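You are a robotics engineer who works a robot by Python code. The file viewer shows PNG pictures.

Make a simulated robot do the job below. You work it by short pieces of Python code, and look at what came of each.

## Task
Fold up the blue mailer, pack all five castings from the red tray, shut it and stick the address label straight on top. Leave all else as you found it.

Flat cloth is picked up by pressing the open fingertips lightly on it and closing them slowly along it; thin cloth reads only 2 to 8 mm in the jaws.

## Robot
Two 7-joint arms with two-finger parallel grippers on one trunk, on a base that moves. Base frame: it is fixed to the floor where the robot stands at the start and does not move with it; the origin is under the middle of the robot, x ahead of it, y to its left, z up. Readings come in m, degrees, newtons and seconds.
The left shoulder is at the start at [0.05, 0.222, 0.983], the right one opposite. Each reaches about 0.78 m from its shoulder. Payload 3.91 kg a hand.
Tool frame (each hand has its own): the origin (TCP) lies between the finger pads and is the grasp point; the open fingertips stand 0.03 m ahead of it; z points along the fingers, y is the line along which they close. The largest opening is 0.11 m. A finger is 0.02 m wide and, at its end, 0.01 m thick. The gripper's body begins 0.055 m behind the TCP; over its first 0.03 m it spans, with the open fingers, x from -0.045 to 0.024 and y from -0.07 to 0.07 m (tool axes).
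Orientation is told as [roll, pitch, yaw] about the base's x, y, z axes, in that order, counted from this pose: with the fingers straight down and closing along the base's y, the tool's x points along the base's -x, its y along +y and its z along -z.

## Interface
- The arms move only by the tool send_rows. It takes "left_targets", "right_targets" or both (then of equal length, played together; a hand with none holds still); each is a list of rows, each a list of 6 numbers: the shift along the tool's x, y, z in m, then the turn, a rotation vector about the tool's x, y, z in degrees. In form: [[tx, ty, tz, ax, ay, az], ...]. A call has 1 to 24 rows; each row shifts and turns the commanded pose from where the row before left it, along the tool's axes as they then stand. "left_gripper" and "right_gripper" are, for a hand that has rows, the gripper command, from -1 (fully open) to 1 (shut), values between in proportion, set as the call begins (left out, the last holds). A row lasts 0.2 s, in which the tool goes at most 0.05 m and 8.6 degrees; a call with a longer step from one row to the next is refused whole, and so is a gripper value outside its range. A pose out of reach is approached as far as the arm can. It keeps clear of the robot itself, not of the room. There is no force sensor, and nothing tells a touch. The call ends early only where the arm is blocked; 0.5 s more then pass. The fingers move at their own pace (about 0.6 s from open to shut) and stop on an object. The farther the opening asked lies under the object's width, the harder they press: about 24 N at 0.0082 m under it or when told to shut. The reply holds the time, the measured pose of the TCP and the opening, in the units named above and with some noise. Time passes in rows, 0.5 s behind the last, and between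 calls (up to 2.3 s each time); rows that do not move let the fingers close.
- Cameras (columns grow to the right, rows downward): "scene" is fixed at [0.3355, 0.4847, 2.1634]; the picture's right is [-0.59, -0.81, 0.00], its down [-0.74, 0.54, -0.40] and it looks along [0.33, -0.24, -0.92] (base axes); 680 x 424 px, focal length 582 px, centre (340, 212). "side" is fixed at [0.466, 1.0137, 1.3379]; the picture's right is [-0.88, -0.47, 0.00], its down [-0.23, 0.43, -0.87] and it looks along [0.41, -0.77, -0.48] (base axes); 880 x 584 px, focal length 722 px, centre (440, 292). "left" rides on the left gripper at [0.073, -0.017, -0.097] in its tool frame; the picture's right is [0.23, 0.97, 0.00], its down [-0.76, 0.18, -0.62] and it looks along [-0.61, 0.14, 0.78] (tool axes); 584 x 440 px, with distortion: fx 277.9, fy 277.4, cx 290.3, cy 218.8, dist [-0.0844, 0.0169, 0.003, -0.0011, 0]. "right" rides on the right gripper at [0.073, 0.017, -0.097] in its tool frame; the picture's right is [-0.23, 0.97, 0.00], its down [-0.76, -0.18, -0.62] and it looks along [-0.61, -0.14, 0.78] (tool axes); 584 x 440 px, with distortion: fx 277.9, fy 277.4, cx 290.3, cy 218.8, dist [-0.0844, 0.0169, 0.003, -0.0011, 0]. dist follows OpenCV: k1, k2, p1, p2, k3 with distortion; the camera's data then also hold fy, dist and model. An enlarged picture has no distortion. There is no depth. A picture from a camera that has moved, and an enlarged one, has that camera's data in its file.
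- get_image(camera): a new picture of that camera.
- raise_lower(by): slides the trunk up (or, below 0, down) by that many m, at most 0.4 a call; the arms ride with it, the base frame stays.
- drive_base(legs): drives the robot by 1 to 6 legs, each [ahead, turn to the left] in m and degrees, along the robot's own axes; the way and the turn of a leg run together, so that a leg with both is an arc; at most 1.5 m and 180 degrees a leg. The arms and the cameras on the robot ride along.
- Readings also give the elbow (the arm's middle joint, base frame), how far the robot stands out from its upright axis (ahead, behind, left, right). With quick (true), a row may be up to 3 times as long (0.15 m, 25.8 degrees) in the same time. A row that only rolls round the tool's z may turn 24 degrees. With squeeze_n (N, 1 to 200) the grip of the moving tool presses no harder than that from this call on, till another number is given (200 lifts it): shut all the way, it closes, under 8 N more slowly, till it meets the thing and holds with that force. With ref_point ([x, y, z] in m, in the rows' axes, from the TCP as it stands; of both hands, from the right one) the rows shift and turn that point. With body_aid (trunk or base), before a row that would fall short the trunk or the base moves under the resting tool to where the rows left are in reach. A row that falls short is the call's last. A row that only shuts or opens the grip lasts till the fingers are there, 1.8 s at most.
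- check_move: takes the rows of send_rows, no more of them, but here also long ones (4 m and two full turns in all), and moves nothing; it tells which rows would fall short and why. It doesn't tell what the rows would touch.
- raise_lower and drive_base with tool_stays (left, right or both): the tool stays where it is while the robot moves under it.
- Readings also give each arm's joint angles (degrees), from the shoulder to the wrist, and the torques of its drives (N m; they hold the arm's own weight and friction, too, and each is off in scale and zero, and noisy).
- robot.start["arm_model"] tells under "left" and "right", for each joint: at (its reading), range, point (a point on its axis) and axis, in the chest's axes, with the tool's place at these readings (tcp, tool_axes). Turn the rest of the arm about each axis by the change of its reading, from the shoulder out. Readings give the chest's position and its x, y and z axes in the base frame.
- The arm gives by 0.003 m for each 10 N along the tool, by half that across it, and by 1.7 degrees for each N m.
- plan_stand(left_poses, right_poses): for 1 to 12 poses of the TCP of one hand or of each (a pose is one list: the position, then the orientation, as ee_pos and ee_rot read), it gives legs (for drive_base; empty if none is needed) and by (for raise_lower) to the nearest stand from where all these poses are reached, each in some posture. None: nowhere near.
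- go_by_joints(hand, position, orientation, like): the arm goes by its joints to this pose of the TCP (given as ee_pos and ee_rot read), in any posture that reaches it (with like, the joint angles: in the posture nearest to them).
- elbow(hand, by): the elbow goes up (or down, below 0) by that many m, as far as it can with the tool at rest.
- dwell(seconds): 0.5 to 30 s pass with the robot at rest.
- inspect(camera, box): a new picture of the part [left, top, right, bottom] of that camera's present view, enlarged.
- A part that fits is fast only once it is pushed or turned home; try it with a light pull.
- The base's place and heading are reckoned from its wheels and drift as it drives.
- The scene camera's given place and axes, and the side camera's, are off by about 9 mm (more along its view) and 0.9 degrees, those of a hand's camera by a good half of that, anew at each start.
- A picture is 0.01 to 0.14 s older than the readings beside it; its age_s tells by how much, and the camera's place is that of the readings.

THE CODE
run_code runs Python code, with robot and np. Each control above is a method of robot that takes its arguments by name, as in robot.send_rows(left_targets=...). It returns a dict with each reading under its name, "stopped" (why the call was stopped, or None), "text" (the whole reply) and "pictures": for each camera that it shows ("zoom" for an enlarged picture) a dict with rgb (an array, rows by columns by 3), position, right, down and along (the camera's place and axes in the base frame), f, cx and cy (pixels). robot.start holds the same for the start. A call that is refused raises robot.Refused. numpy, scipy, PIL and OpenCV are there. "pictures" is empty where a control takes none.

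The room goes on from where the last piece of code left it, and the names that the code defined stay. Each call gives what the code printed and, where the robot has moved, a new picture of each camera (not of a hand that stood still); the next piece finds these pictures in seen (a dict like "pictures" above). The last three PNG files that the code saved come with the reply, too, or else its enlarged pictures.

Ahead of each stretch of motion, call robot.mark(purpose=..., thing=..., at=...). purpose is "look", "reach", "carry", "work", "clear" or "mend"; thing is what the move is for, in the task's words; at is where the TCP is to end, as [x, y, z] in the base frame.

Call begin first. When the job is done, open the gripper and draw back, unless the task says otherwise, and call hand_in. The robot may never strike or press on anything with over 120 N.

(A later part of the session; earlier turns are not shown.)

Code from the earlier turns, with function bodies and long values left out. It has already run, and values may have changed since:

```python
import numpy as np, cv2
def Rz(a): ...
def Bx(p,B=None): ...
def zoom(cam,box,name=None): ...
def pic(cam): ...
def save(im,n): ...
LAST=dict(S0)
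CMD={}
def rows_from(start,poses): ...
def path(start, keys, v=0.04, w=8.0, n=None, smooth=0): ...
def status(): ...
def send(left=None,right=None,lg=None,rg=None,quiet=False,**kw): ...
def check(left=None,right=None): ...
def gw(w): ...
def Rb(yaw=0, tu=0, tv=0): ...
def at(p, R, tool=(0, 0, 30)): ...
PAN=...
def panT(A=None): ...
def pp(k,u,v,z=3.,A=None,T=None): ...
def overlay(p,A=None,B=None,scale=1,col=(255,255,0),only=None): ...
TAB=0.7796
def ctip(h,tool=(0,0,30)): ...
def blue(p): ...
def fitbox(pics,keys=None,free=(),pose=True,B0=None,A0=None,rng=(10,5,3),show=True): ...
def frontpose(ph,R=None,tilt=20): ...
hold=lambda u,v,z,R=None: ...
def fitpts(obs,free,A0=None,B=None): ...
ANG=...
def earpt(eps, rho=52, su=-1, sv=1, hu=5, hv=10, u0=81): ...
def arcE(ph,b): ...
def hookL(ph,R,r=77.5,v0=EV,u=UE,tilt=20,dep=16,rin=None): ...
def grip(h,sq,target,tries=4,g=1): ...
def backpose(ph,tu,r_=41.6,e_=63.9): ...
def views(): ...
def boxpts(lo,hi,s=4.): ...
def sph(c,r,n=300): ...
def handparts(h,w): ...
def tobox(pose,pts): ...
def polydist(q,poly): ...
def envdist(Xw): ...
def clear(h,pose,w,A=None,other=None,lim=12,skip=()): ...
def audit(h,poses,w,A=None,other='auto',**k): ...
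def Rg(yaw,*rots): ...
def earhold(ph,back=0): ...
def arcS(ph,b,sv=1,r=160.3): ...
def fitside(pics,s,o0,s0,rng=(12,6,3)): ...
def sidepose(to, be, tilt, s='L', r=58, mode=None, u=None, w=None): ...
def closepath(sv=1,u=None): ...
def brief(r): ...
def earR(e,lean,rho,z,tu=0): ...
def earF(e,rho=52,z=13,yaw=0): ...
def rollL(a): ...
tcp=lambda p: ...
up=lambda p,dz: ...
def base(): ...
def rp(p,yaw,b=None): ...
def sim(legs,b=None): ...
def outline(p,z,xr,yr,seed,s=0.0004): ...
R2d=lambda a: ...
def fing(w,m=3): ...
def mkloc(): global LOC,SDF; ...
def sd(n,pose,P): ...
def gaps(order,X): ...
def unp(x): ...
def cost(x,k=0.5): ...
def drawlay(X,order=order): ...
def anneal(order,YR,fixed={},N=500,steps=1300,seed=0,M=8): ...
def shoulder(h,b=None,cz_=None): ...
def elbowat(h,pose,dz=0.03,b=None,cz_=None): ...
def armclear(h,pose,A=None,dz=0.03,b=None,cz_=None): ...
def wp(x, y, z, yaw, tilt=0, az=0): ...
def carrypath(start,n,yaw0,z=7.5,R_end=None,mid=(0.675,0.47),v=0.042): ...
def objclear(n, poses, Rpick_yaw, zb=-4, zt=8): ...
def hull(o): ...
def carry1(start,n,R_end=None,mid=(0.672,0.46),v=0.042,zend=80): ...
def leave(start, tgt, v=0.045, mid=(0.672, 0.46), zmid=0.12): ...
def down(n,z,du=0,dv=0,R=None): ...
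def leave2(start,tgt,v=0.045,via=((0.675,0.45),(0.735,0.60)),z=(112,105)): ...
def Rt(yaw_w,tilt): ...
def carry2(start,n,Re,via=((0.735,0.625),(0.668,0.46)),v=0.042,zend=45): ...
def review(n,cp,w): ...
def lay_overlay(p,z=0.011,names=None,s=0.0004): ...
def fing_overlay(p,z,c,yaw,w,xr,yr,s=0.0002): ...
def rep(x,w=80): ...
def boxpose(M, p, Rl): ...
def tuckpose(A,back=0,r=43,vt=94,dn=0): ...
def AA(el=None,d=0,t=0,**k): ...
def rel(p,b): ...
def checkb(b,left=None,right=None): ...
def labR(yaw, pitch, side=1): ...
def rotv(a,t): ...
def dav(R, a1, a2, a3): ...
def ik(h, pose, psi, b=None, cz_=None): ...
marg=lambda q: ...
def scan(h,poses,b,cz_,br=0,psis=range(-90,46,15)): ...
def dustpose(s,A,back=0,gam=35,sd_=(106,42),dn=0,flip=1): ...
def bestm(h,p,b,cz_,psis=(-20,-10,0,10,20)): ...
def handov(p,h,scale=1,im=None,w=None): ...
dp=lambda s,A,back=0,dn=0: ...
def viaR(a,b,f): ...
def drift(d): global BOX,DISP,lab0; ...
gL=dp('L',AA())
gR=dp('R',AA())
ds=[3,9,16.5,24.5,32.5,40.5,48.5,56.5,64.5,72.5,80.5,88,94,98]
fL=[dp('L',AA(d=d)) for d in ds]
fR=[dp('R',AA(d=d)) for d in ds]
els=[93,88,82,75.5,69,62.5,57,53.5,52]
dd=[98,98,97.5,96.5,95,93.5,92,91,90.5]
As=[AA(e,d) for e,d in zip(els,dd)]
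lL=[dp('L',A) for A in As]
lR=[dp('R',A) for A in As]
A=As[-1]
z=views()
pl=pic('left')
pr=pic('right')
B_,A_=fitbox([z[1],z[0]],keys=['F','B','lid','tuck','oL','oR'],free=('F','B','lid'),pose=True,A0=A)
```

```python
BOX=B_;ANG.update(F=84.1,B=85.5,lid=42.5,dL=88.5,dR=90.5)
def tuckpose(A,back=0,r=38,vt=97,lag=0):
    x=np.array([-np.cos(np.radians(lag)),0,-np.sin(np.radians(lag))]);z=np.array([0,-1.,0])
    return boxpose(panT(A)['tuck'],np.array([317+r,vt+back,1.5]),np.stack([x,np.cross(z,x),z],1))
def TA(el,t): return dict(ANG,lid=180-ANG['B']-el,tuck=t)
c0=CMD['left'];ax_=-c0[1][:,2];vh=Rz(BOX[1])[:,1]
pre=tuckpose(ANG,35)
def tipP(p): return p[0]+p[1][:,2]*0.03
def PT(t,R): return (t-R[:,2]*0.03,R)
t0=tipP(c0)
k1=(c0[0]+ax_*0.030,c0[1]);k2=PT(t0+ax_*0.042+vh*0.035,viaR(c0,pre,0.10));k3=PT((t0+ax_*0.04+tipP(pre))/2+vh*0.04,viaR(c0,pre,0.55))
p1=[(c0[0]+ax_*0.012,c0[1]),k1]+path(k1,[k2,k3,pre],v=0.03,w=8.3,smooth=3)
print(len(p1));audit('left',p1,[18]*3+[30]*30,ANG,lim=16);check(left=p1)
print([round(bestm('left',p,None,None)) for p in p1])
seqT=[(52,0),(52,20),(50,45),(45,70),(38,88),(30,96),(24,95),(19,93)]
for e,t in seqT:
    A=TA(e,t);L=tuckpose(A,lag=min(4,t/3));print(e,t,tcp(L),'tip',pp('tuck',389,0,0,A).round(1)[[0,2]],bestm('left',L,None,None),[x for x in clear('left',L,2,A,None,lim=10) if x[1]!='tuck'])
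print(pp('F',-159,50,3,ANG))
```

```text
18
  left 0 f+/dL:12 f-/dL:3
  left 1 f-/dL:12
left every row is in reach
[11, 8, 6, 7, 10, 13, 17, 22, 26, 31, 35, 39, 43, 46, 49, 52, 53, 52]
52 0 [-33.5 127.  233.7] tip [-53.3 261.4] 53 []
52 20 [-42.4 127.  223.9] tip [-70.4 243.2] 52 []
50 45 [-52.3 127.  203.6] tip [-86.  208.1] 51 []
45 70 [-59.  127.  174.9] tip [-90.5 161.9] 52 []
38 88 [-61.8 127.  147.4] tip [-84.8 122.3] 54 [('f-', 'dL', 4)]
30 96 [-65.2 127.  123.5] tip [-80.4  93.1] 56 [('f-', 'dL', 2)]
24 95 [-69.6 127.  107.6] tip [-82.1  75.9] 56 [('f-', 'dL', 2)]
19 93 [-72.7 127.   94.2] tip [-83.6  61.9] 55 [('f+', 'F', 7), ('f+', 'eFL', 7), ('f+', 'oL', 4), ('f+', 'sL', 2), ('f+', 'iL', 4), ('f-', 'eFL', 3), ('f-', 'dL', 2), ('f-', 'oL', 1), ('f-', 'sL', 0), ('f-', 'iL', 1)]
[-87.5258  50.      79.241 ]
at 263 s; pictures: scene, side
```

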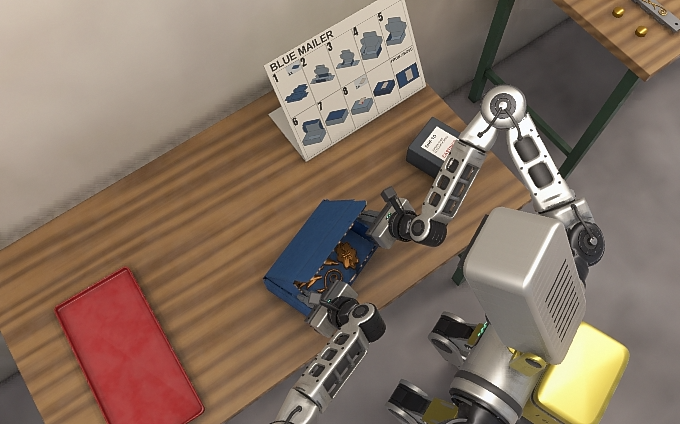

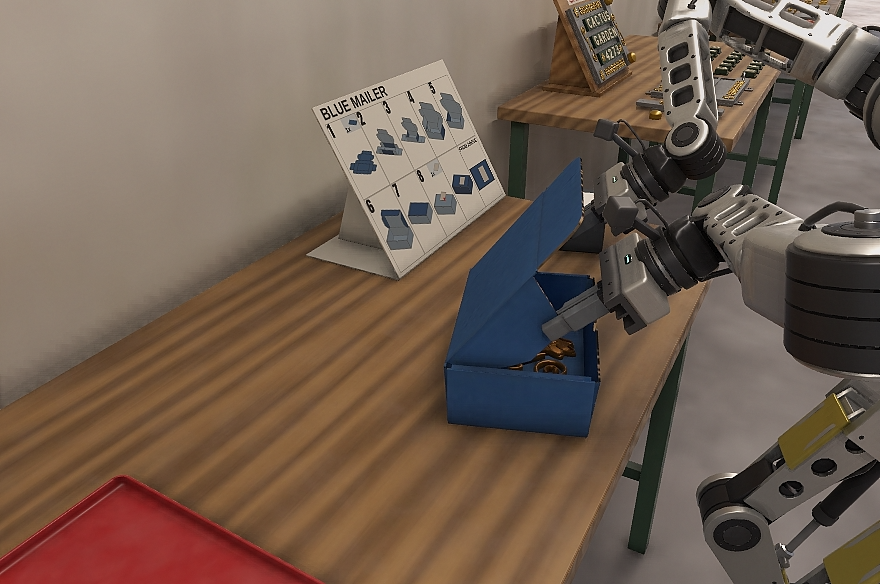

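```python
robot.mark(purpose="reach",thing="tuck flap of the blue mailer's lid",at=list(map(float,tuckpose(ANG)[0])))
r=send(left=p1,lg=gw(26))
z=views();pl=pic('left')
B_,A_=fitbox([z[1],z[0]],keys=['F','B','lid','tuck','oL','oR'],free=('F','B','lid','tuck'),pose=True)
save(overlay(z[1],A_,B_,scale=1.5),'b.png');save(overlay(pl,A_,B_,scale=1.5),'c.png');print(LAST['left_elbow'])
```

```text
> left joints allow a turn about the tool's z of: [250.0, -160.0]
left box mm [-33.6 162.  233.2] err [-0.1 -0.  -0.5] rot err 0.4 w 26.0 q [ 72  60 -84  88  -3  63  41]
right box mm [ -46.9 -118.2  154.8] err [0.8 0.3 2.9] rot err 0.7 w 2.1 q [ 114   30 -128  131 -145   72  118]
chest [0.2708, 0.103, 1.115] t 267.1
fit [0.7415 0.2674] 18.46 {'F': np.float64(80.6), 'B': np.float64(85.7), 'lid': np.float64(42.7), 'tuck': np.float64(-1.1)} n [129, 126] med 0.21
[0.3171, 0.6171, 1.0616]
at 267 s; pictures: scene, left, side, b.png, c.png
```

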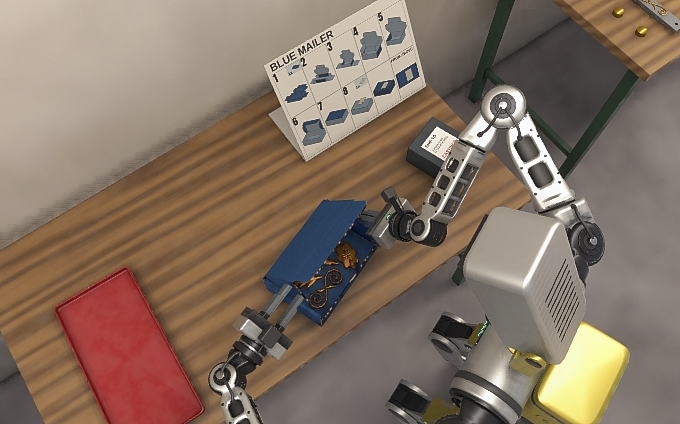

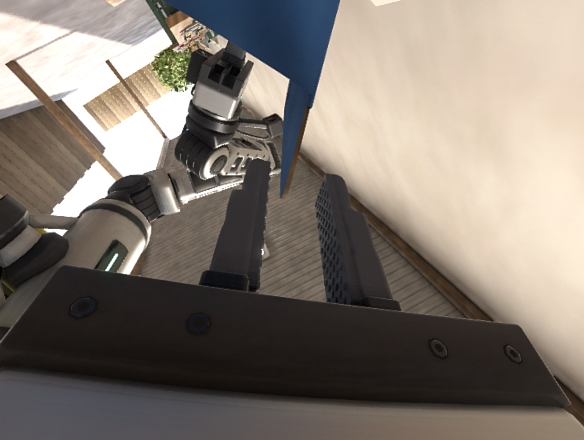

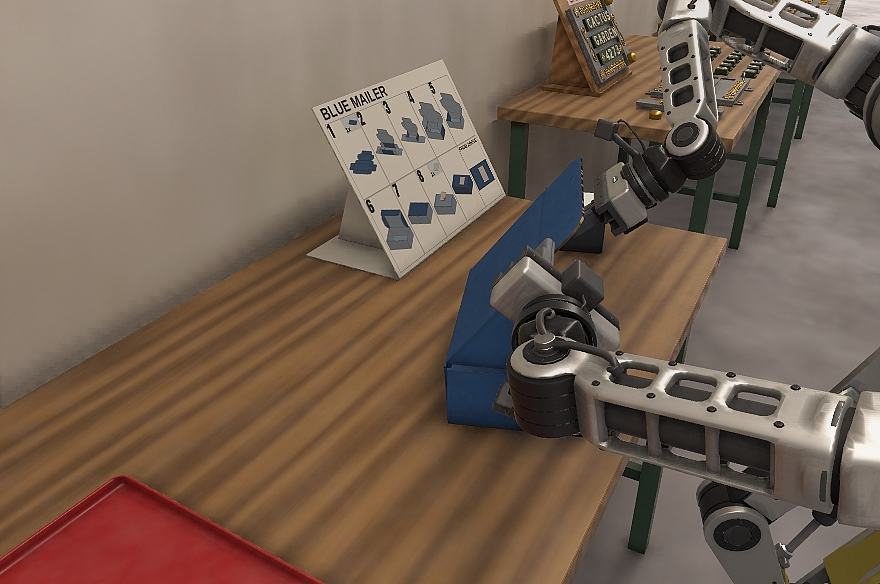

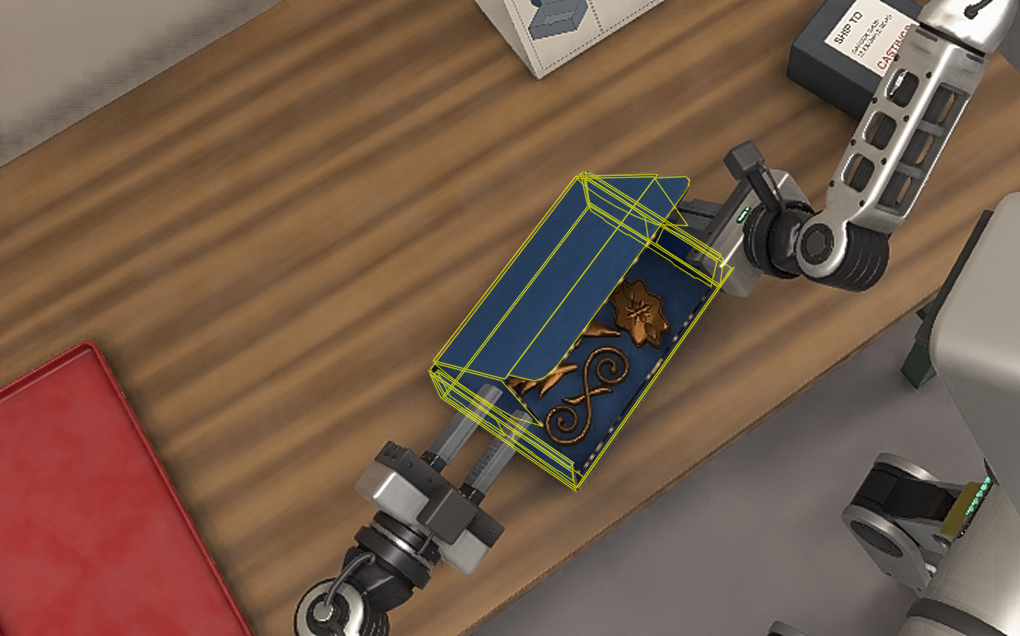

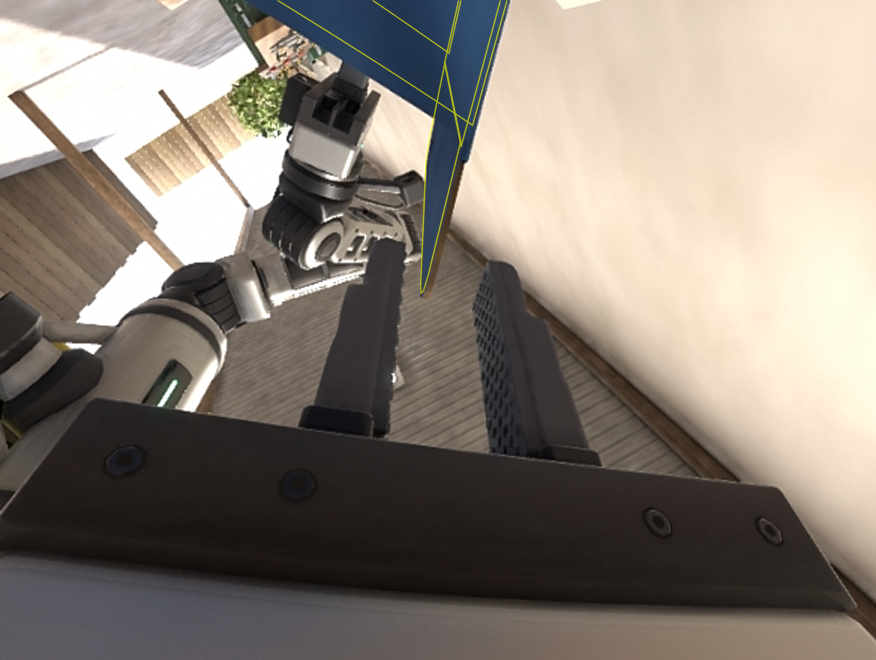

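```python
BOX=B_;ANG.update(B=85.7,lid=42.4,tuck=0)
g=tuckpose(ANG)
r=send(left=[tuckpose(ANG,20),tuckpose(ANG,6),g],quiet=True)
r=send(left=[g],lg=1,squeeze_n=200);assert LAST['left_width']<0.005
zoom('left',[230,110,370,250],'a.png')
# right hand: let go, draw back, out and up beside the lid
c0=CMD['right'];ax_=-c0[1][:,2];vh=Rz(BOX[1])[:,1];t0=tipP(c0)
RP=Rb(-180,tu=-28)
k1=(c0[0]+ax_*0.030,c0[1]);side_=at((-45,-175,215),viaR(c0,(0,RP),0.7));over=at((-38,-45,190),RP)
fold=[(52,3),(52,9),(52,17),(51.5,25),(51,33),(50,41),(48.7,48),(47,55),(45.3,61.5),(43.5,68),(41.5,74),(39.3,80),(37,85.5),(34.5,90.5),(32,94),(30,96)]
As=[TA(*f) for f in fold];fL=[tuckpose(A,lag=min(4,A['tuck']/3)) for A in As]
pR=[(c0[0]+ax_*0.012,c0[1]),k1]+path(k1,[PT(t0+ax_*0.045-vh*0.045,viaR(c0,(0,RP),0.15)),at((-55,-178,180),viaR(c0,(0,RP),0.4))],n=3,smooth=3)
pR+=path(pR[-1],[side_,at((-35,-130,228),RP),over],n=len(fL)-1,smooth=10)
pL=[g]*(len(pR)-len(fL))+fL;AS=[dict(ANG)]*(len(pR)-len(fL))+As
print(len(pR),max(np.linalg.norm(x[3:]) for x in rows_from(CMD['left'],pL)));audit('right',pR,20,AS,other=[(p,2) for p in pL],lim=18);check(left=pL,right=pR)
print([round(bestm('right',p,None,None,(0,15,30))) for p in pR])
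```

```text
> left joints allow a turn about the tool's z of: [250.0, -160.0]
left box mm [-33.2 127.2 234.6] err [0.9 0.2 1.1] rot err 0.4 w 1.9 q [ 72  58 -84  91  -4  57  41]
right box mm [ -47.1 -118.3  154.8] err [0.7 0.3 2.9] rot err 0.7 w 2.1 q [ 114   30 -128  131 -145   72  118]
chest [0.2708, 0.1031, 1.115] t 268.6
20 8.999999999999998
  right 0 f+/dR:11 f-/dR:6
  right 1 f+/dR:14 f-/dR:10
  right 2 f-/dR:17
left every row is in reach
right every row is in reach
[11, 8, 6, 4, 7, 9, 11, 14, 17, 19, 22, 24, 26, 26, 27, 28, 29, 30, 31, 32]
at 269 s; pictures: scene, left, side, a.png
```

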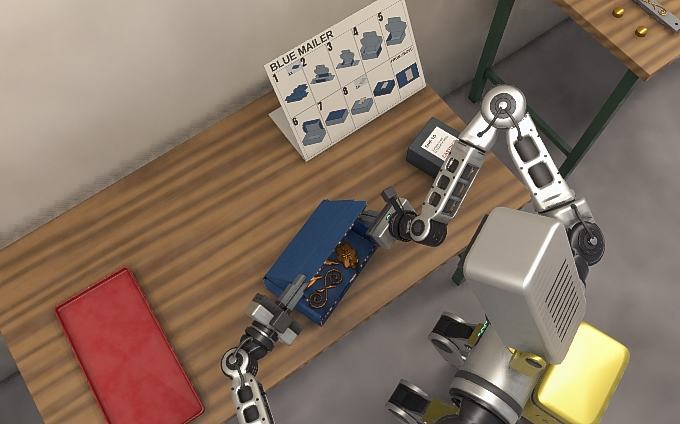

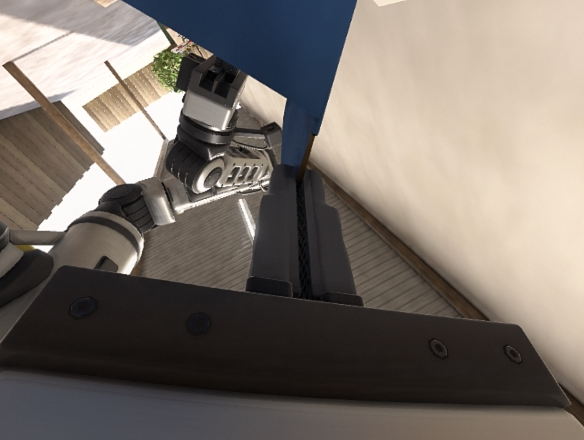

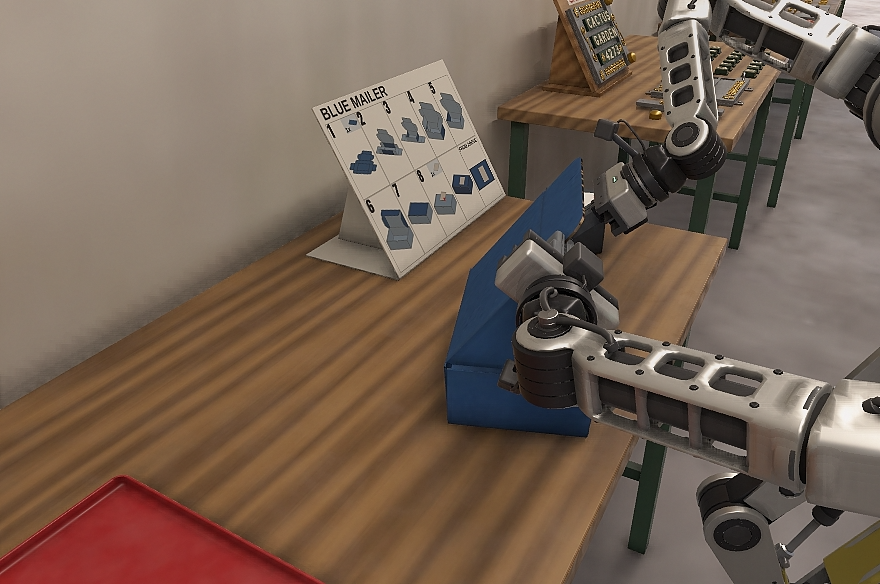

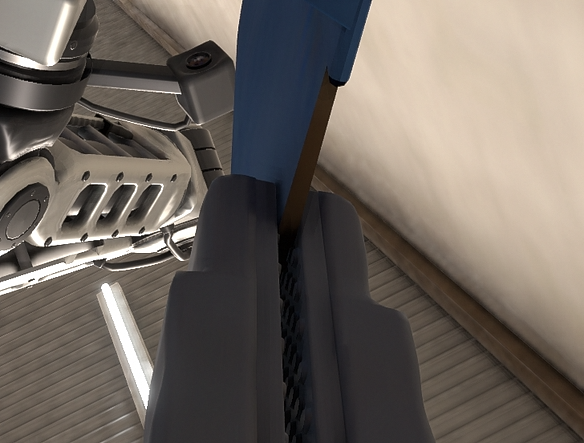

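```python
F_=np.array([(52.0,0)]+fold);rot_=F_[:,1]+np.minimum(4,F_[:,1]/3)+(52-F_[:,0]);tt=np.interp(np.r_[3.5,np.linspace(10.5,rot_[-1]-4,15),rot_[-1]],rot_,np.arange(len(F_)))
As=[TA(np.interp(t,np.arange(len(F_)),F_[:,0]),np.interp(t,np.arange(len(F_)),F_[:,1])) for t in tt];fL=[tuckpose(A,lag=min(4,A['tuck']/3)) for A in As]
pR=pR[:5]+path(pR[4],[side_,at((-35,-130,228),RP),over],n=len(fL)-1,smooth=10)
pL=[g]*(len(pR)-len(fL))+fL;AS=[dict(ANG)]*(len(pR)-len(fL))+As
print(len(pR),max(np.linalg.norm(x[3:]) for x in rows_from(CMD['left'],pL)),max(np.linalg.norm(x[3:]) for x in rows_from(CMD['right'],pR)));audit('right',pR[3:],20,AS[3:],other=[(p,2) for p in pL[3:]],lim=18)
robot.mark(purpose="work",thing="fold the tuck flap of the blue mailer's lid",at=list(map(float,fL[-1][0])))
r=send(left=pL,right=pR,rg=gw(20))
z=views();pl=pic('left');pr=pic('right');A=As[-1]
B_,A_=fitbox([z[1],z[0],pl],keys=['F','B','lid','tuck','oL','oR'],free=('F','B','lid','tuck'),pose=True,A0=A)
save(overlay(z[1],A_,B_,scale=1.5),'b.png');save(np.hstack([overlay(pl,A_,B_,scale=1.4),overlay(pr,A_,B_,scale=1.4)]),'c.png');zoom('left',[200,100,400,260],'a.png');
```

```text
21 7.9920634920634965 5.003336496082498
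  > left joints allow a turn about the tool's z of: [110.0, -300.0] | right joints allow a turn about the tool's z of: [80.0, -260.0]
left box mm [-66.6 128.4 122.6] err [-1.2  1.4 -1. ] rot err 0.4 w 1.9 q [ 40  52 -59  88 -21  62 -84]
right box mm [-51.1 -46.1 217.1] err [ 1.  -1.1  0.6] rot err 0.2 w 20.1 q [ 120   20 -112  112  -96   69   92]
chest [0.2711, 0.1028, 1.1132] t 273.4
fit [0.7415 0.2674] 17.53 {'F': np.float64(84.7), 'B': np.float64(86.5), 'lid': np.float64(64.7), 'tuck': np.float64(93.1)} n [114, 151, 61] med 0.61
at 273 s; pictures: scene, right, left, side, b.png, c.png, a.png
```

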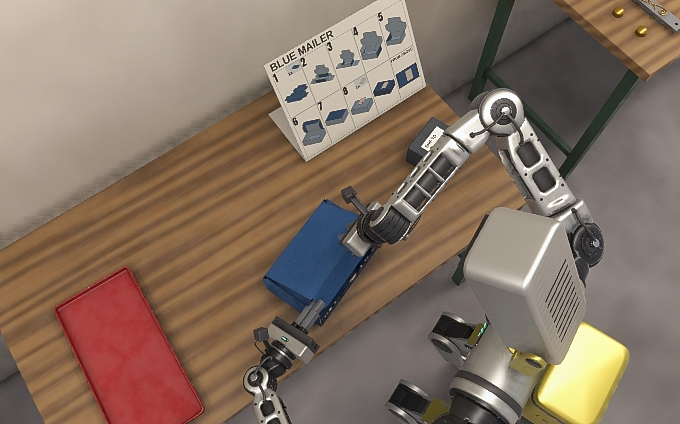

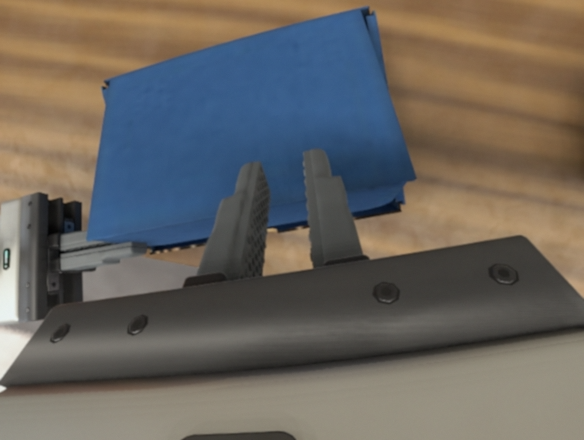

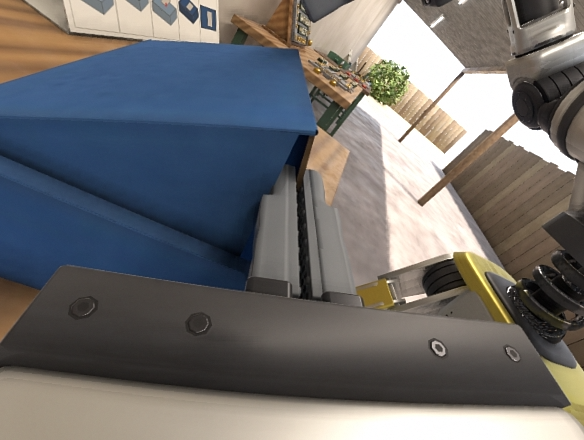

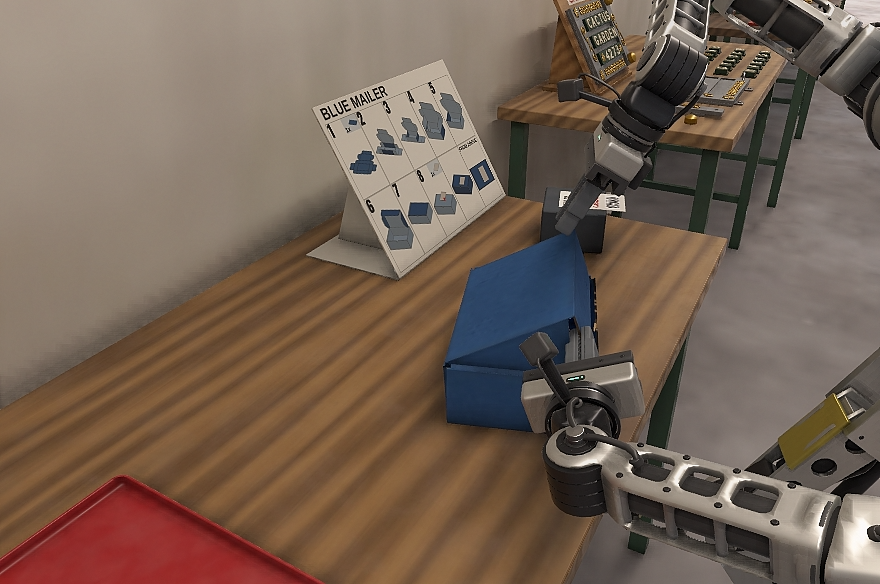

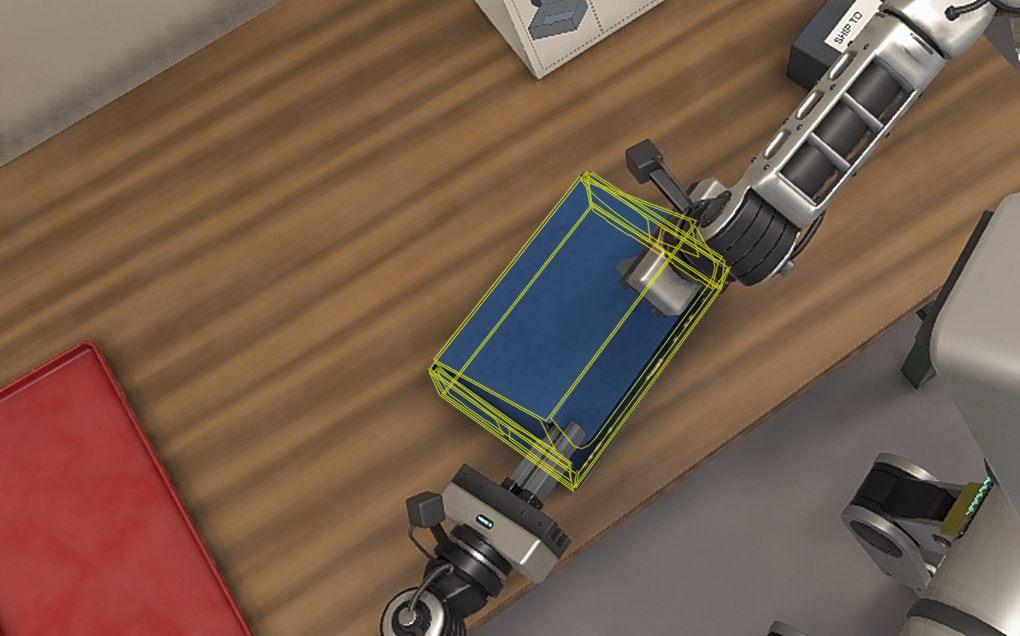

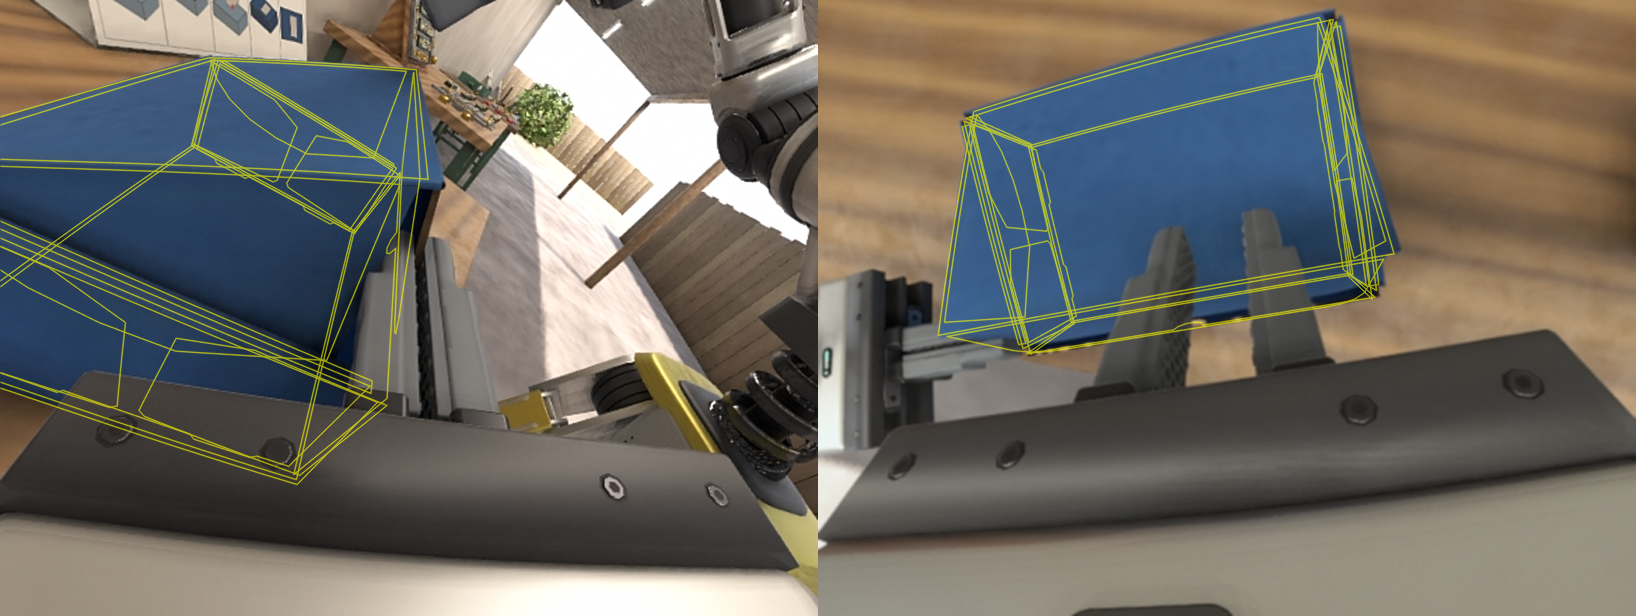

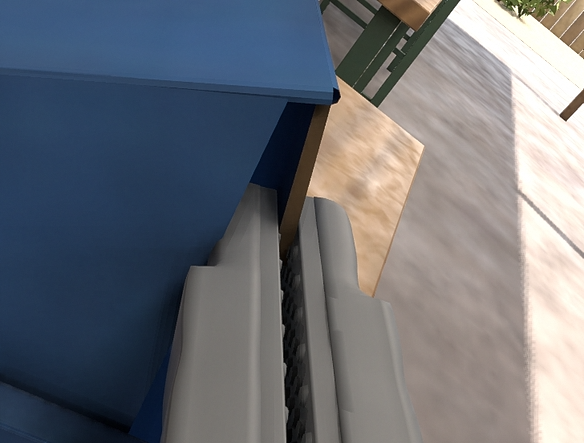

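```python
import inspect as _insp
ps=zoom('side',[300,230,640,520],'a.png')
pr=pic('right');save(cv2.resize(pr['rgb'],None,fx=2,fy=2,interpolation=cv2.INTER_CUBIC),'b.png')
pl=pic('left');save(cv2.resize(pl['rgb'],None,fx=2,fy=2,interpolation=cv2.INTER_CUBIC),'c.png')
status()
```

```text
left box mm [-66.6 128.4 122.6] err [-1.2  1.4 -1. ] rot err 0.4 w 1.9 q [ 40  52 -59  88 -21  62 -84]
right box mm [-51.1 -46.1 217.1] err [ 1.  -1.1  0.6] rot err 0.2 w 20.1 q [ 120   20 -112  112  -96   69   92]
chest [0.2711, 0.1028, 1.1132] t 273.4
at 273 s; pictures: a.png, b.png, c.png
```

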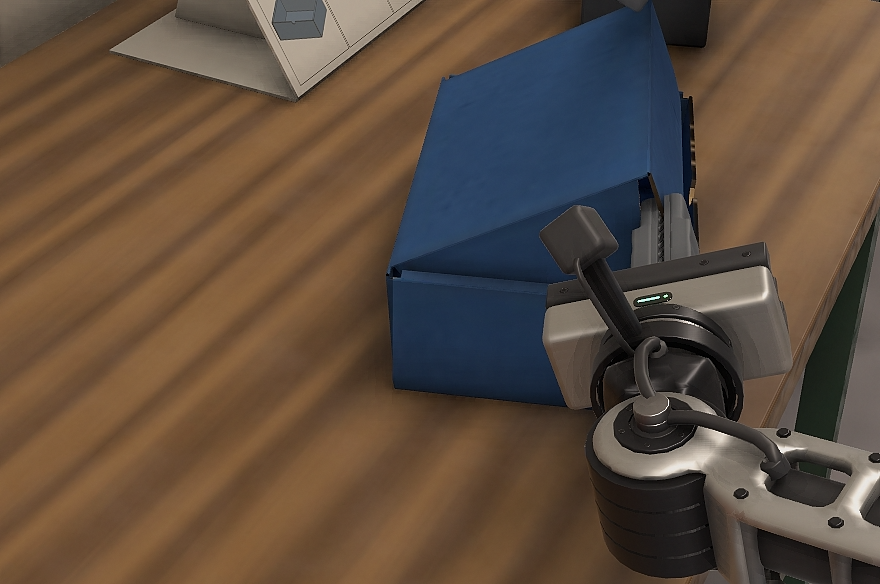

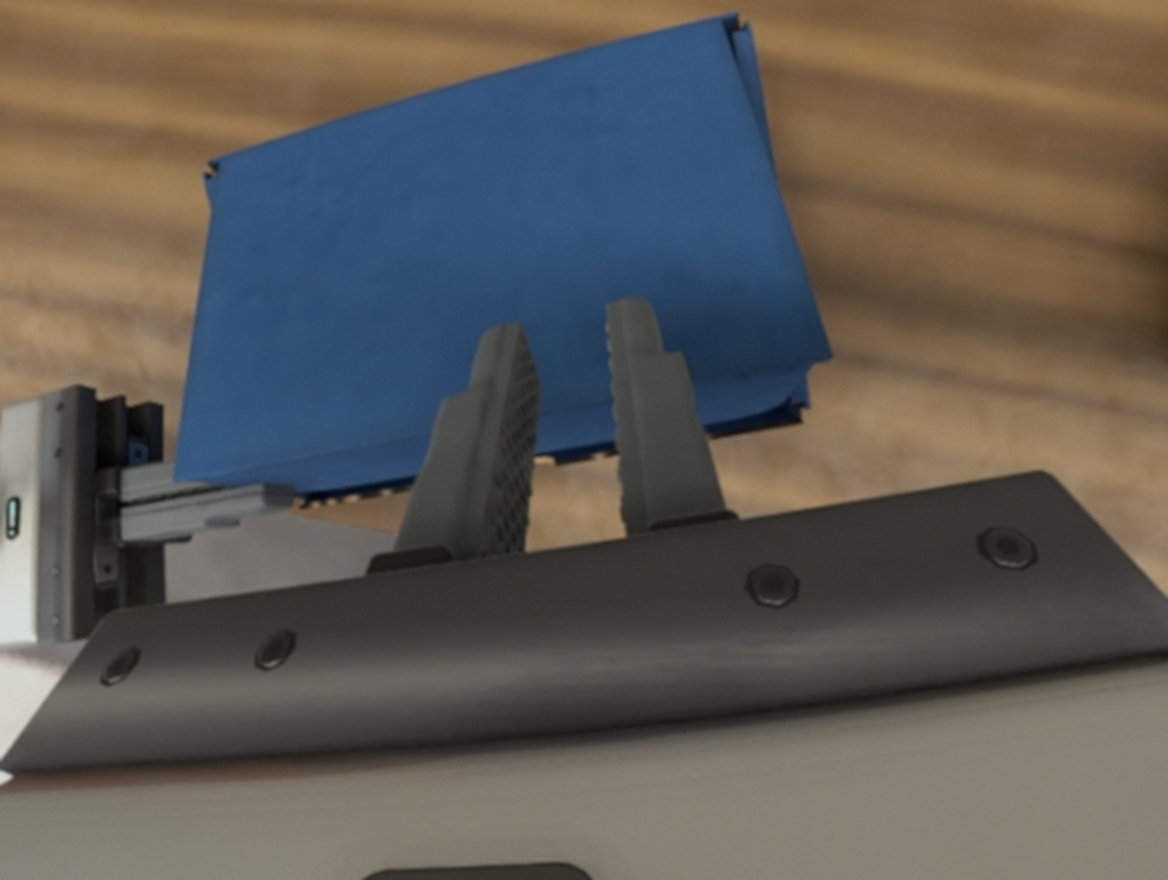

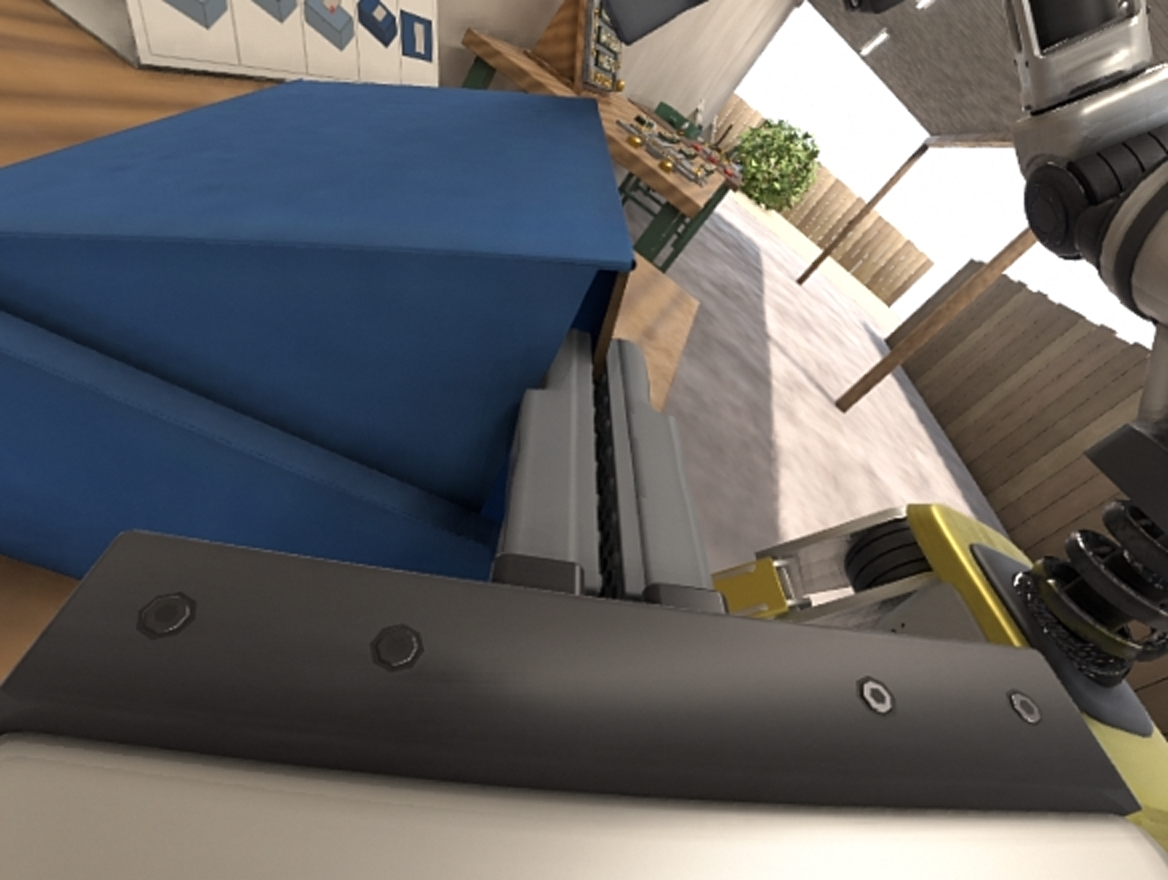

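```python
z1=zoom('right',[320,160,430,243],'a.png')
z2=zoom('right',[120,205,230,288],'b.png')
z3=zoom('side',[530,250,640,330],'c.png')
A=TA(29.5,94)
T=panT(A)
for s in [(317+72,0),(317+72,-90),(317+72,90)]:
    print(pp('tuck',s[0],s[1],0,T=T).round(1),pp('tuck',s[0],s[1],3,T=T).round(1))
print(PAN['tuck'][3],PAN['F'][3])
print([pp('F',u,v,z,T=T).round(1) for (u,v) in PAN['F'][3] for z in (0,3)])
```

```text
[-83.    0.   92.7] [-80.3   0.   91.5]
[-83.  -90.   92.7] [-80.3 -90.   91.5]
[-83.   90.   92.7] [-80.3  90.   91.5]
[(317, 112), (370, 112), (381, 108), (387, 101), (389, 92), (389, -92), (387, -101), (381, -108), (370, -112), (317, -112)] [(-81.0, 124.5), (-159, 124.5), (np.float64(-159.0), np.float64(10.5)), (np.float64(-152.82825485092903), np.float64(8.494678440936948)), (np.float64(-149.0139065789009), np.float64(3.2446784409369482)), (np.float64(-149.0139065789009), np.float64(-3.244678440936947)), (np.float64(-152.82825485092903), np.float64(-8.494678440936948)), (np.float64(-159.0), np.float64(-10.5)), (-159, -124.5), (-81.0, -124.5)]
[array([-82.5, 124.5,   1.3]), array([-79.5, 124.5,   1.7]), array([-90.5, 124.5,  78.9]), array([-87.5, 124.5,  79.2]), array([-90.5,  10.5,  78.9]), array([-87.5,  10.5,  79.2]), array([-89.9,   8.5,  72.8]), array([-86.9,   8.5,  73.1]), array([-89.5,   3.2,  69. ]), array([-86.5,   3.2,  69.3]), array([-89.5,  -3.2,  69. ]), array([-86.5,  -3.2,  69.3]), array([-89.9,  -8.5,  72.8]), array([-86.9,  -8.5,  73.1]), array([-90.5, -10.5,  78.9]), array([-87.5, -10.5,  79.2]), array([ -90.5, -124.5,   78.9]), array([ -87.5, -124.5,   79.2]), array([ -82.5, -124.5,    1.3]), array([ -79.5, -124.5,    1.7])]
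at 273 s; pictures: a.png, b.png, c.png
```

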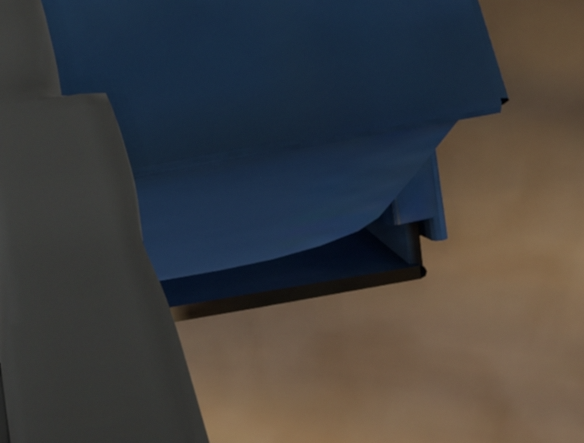

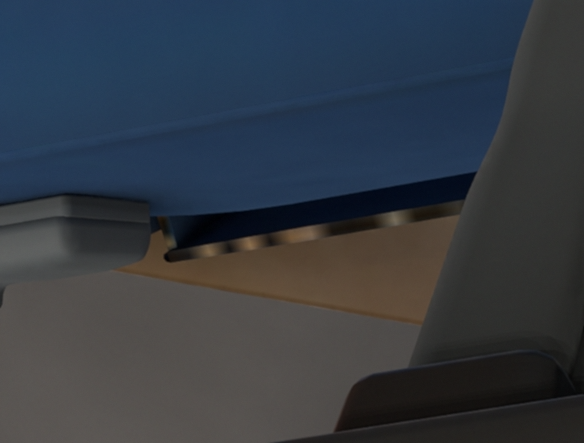

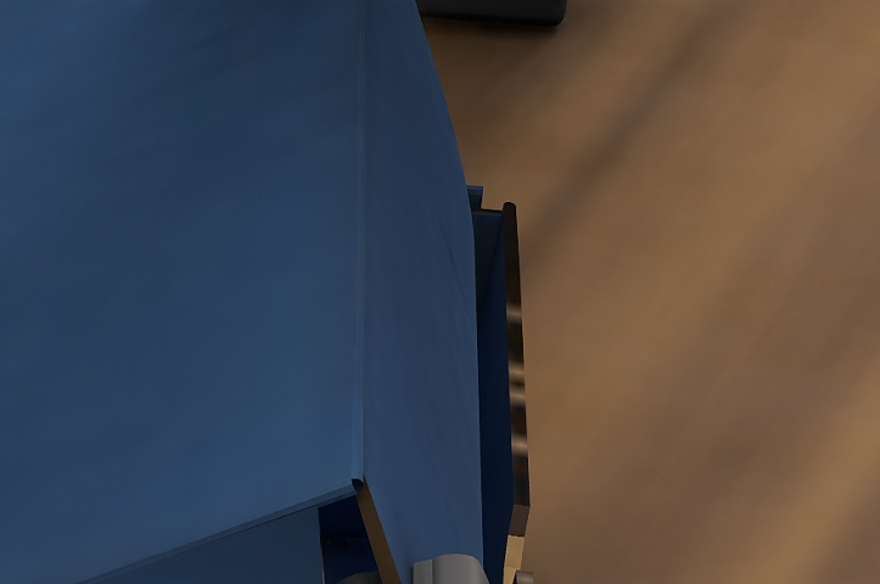

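```python
def lidpt(e,s,v,h=0):
    T=panT(TA(e,90));u0=PAN['lid'][3][0][0]
    p=pp('lid',u0+s,v,0,T=T);q=pp('lid',u0+s,v,3,T=T);top=p if p[2]>q[2] else q
    return top+h*np.array([np.sin(np.radians(e)),0,np.cos(np.radians(e))])
print(PAN['lid'][3])
for e in (30,24,20.5,10,0): print(e,lidpt(e,142,-45).round(1))
for e,t in((30,96),(27,95.5),(24,95),(20.5,93)):
    P,R=tuckpose(TA(e,t),lag=4);b=lambda tool:((Bx(P+R@np.array(tool)/1000)-[0,0,TAB])*1000).round(1)
    T=panT(TA(e,t))
    print(e,t,'tcp',b([0,0,0]),'low',b([-10,-14,0]),b([-10,14,0]),b([10,14,0]),b([10,-14,0]),'tip',pp('tuck',389,0,0,T=T).round(1))
RP=CMD['right'][1]
for tl in([10,0,30],[-10,0,30]): print(ctip('right',tl).round(1))
```

```text
[(159, 116.5), (317.5, 116.5), (317.5, -116.5), (159, -116.5)]
30 [-35.4 -45.  151.6]
24 [-42.3 -45.  138.4]
20.5 [-45.6 -45.  130.4]
10 [-52.7 -45.  105.4]
0 [-55.2 -45.   80.8]
30 96 tcp [-65.4 127.  123.6] low [-55.7 127.  109.4] [-82. 127. 119.] [-75.2 127.  137.8] [-48.9 127.  128.2] tip [-80.6   0.   93.1]
27 95.5 tcp [-67.9 127.  115.7] low [-57.5 127.  101.9] [-84.2 127.  110.3] [-78.2 127.  129.4] [-51.5 127.  121. ] tip [-81.7   0.   84.6]
24 95 tcp [-69.9 127.  107.6] low [-58.9 127.   94.3] [-86.  127.  101.6] [-80.8 127.  120.9] [-53.8 127.  113.7] tip [-82.4   0.   76. ]
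20.5 93 tcp [-72.6 127.   98.4] low [-61.3 127.   85.4] [-88.5 127.   91.9] [-83.9 127.  111.4] [-56.6 127.  104.8] tip [-84.2   0.   66.4]
[-29.2 -45.  194.7]
[-46.8 -45.  185.3]
at 273 s; pictures: none, as the robot has not moved
```

```python
ub=Rz(BOX[1])@np.array([1.,0,0]);vb=Rz(BOX[1])@np.array([0,1.,0]);zb=np.array([0,0,1.])
def sh(P,du=0,dv=0,dz=0): return (P[0]+(du*ub+dv*vb+dz*zb)/1000,P[1])
Lk=[sh(tuckpose(TA(e,t),lag=4),1,0,0.5) for e,t in((27,95.5),(24,95),(21,93.5))]
Rk=[at(lidpt(21,142,-45,2.5),RP,tool=(-10,0,30))]
Lp=path(CMD['left'],Lk,n=5);Rp=path(CMD['right'],Rk,n=5)
check(Lp,Rp)
robot.mark(purpose='work',thing="mailer's tuck flap",at=[float(x) for x in Lp[-1][0]])
send(Lp,Rp)
zoom('side',[480,220,660,400],'a.png');zoom('right',[100,120,450,330],'b.png');zoom('left',[150,80,400,320],'c.png');
```

```text
left every row is in reach
right every row is in reach
  > left joints allow a turn about the tool's z of: [100.0, -300.0] | right joints allow a turn about the tool's z of: [80.0, -270.0]
left box mm [-71.6 127.1 101.4] err [-0.5  0.1  1.2] rot err 0.3 w 1.9 q [ 37  51 -58  86 -23  62 -92]
right box mm [-49.9 -46.6 166. ] err [-0.3 -1.6  0.9] rot err 0.2 w 20.1 q [ 115   19 -116  113 -104   66   98]
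chest [0.2711, 0.1029, 1.1133] t 274.8
at 275 s; pictures: scene, right, left, side, a.png, b.png, c.png
```

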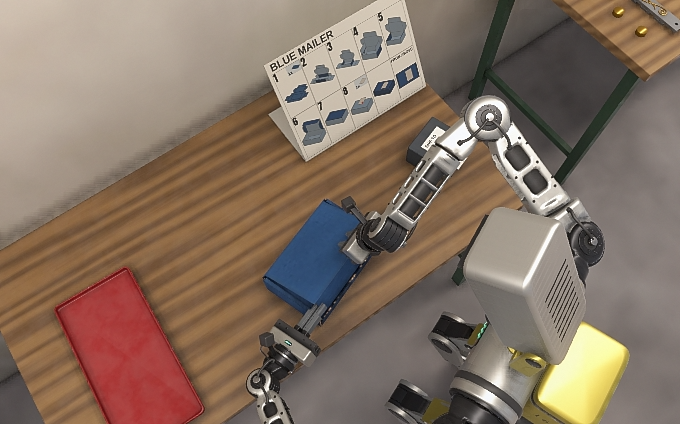

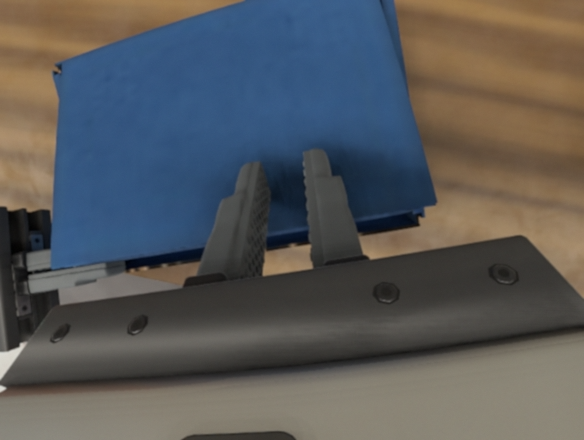

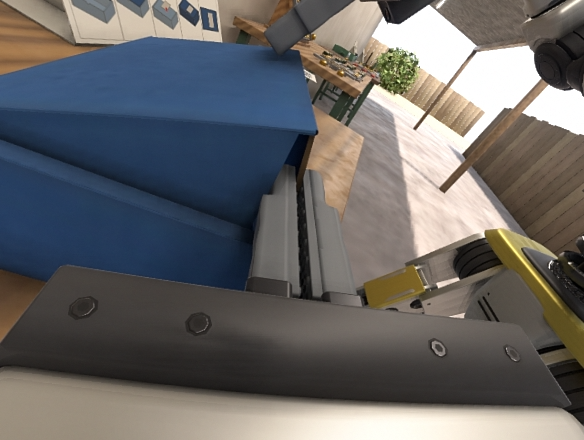

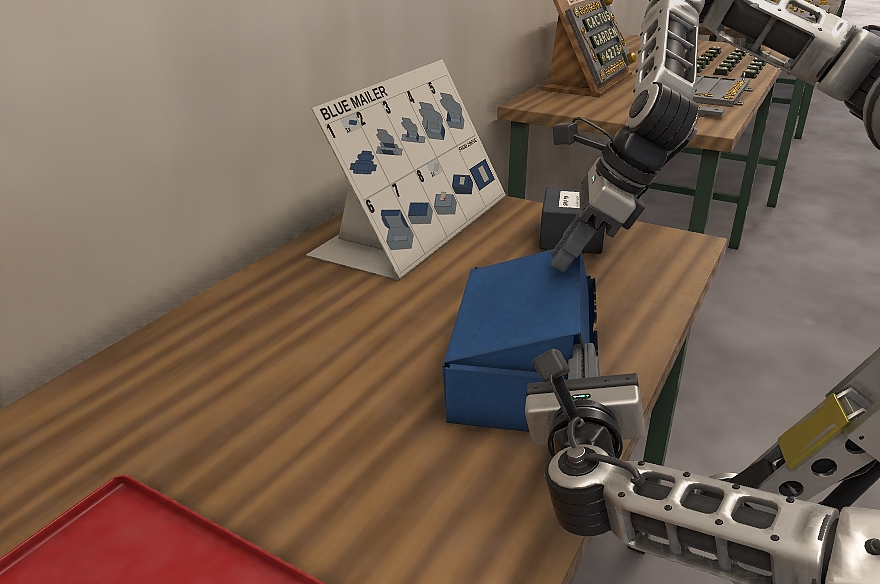

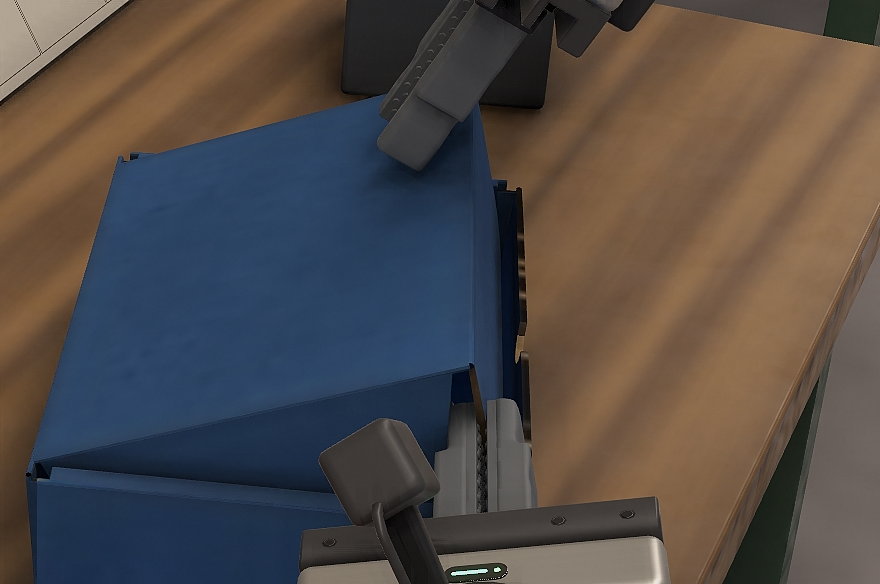

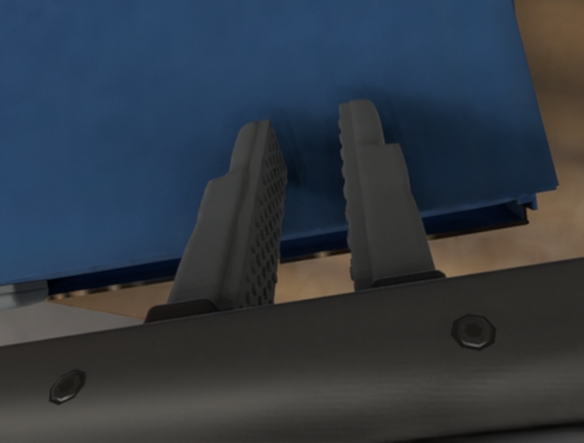

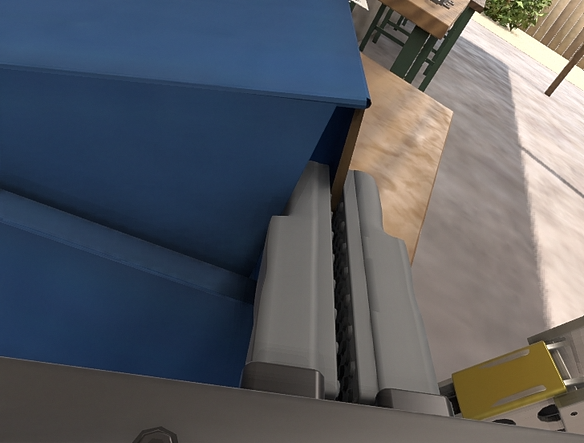

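```python
L0=CMD['left'];ytool=L0[1][:,1];out=ytool if ytool@ub<0 else -ytool
L1=(L0[0]+out*0.003+np.array([0,0,0.001]),L0[1])
Rk=at(lidpt(21,142,-45,-0.3),RP,tool=(-10,0,30))
Lp=[L1,L1,sh(L1,0,12,0),sh(L1,0,34,1),sh(L1,0,55,3)]
Rp=[Rk]*5
robot.mark(purpose='clear',thing="mailer's tuck flap",at=[float(x) for x in Lp[-1][0]])
send(Lp,Rp,lg=gw(9))
zoom('side',[480,220,660,400],'a.png');zoom('right',[100,120,450,330],'b.png');
```

```text
> left joints allow a turn about the tool's z of: [100.0, -300.0] | right joints allow a turn about the tool's z of: [80.0, -270.0]
left box mm [-73.8 184.6 107.9] err [0.2 2.6 3. ] rot err 0.2 w 9.9 q [ 35  56 -55  82 -20  70 -94]
right box mm [-50.  -45.5 162.8] err [ 0.5 -0.5  0.3] rot err 0.2 w 20.1 q [ 115   19 -117  113 -104   65   98]
chest [0.2726, 0.1023, 1.1148] t 276.3
at 276 s; pictures: scene, left, side, a.png, b.png
```

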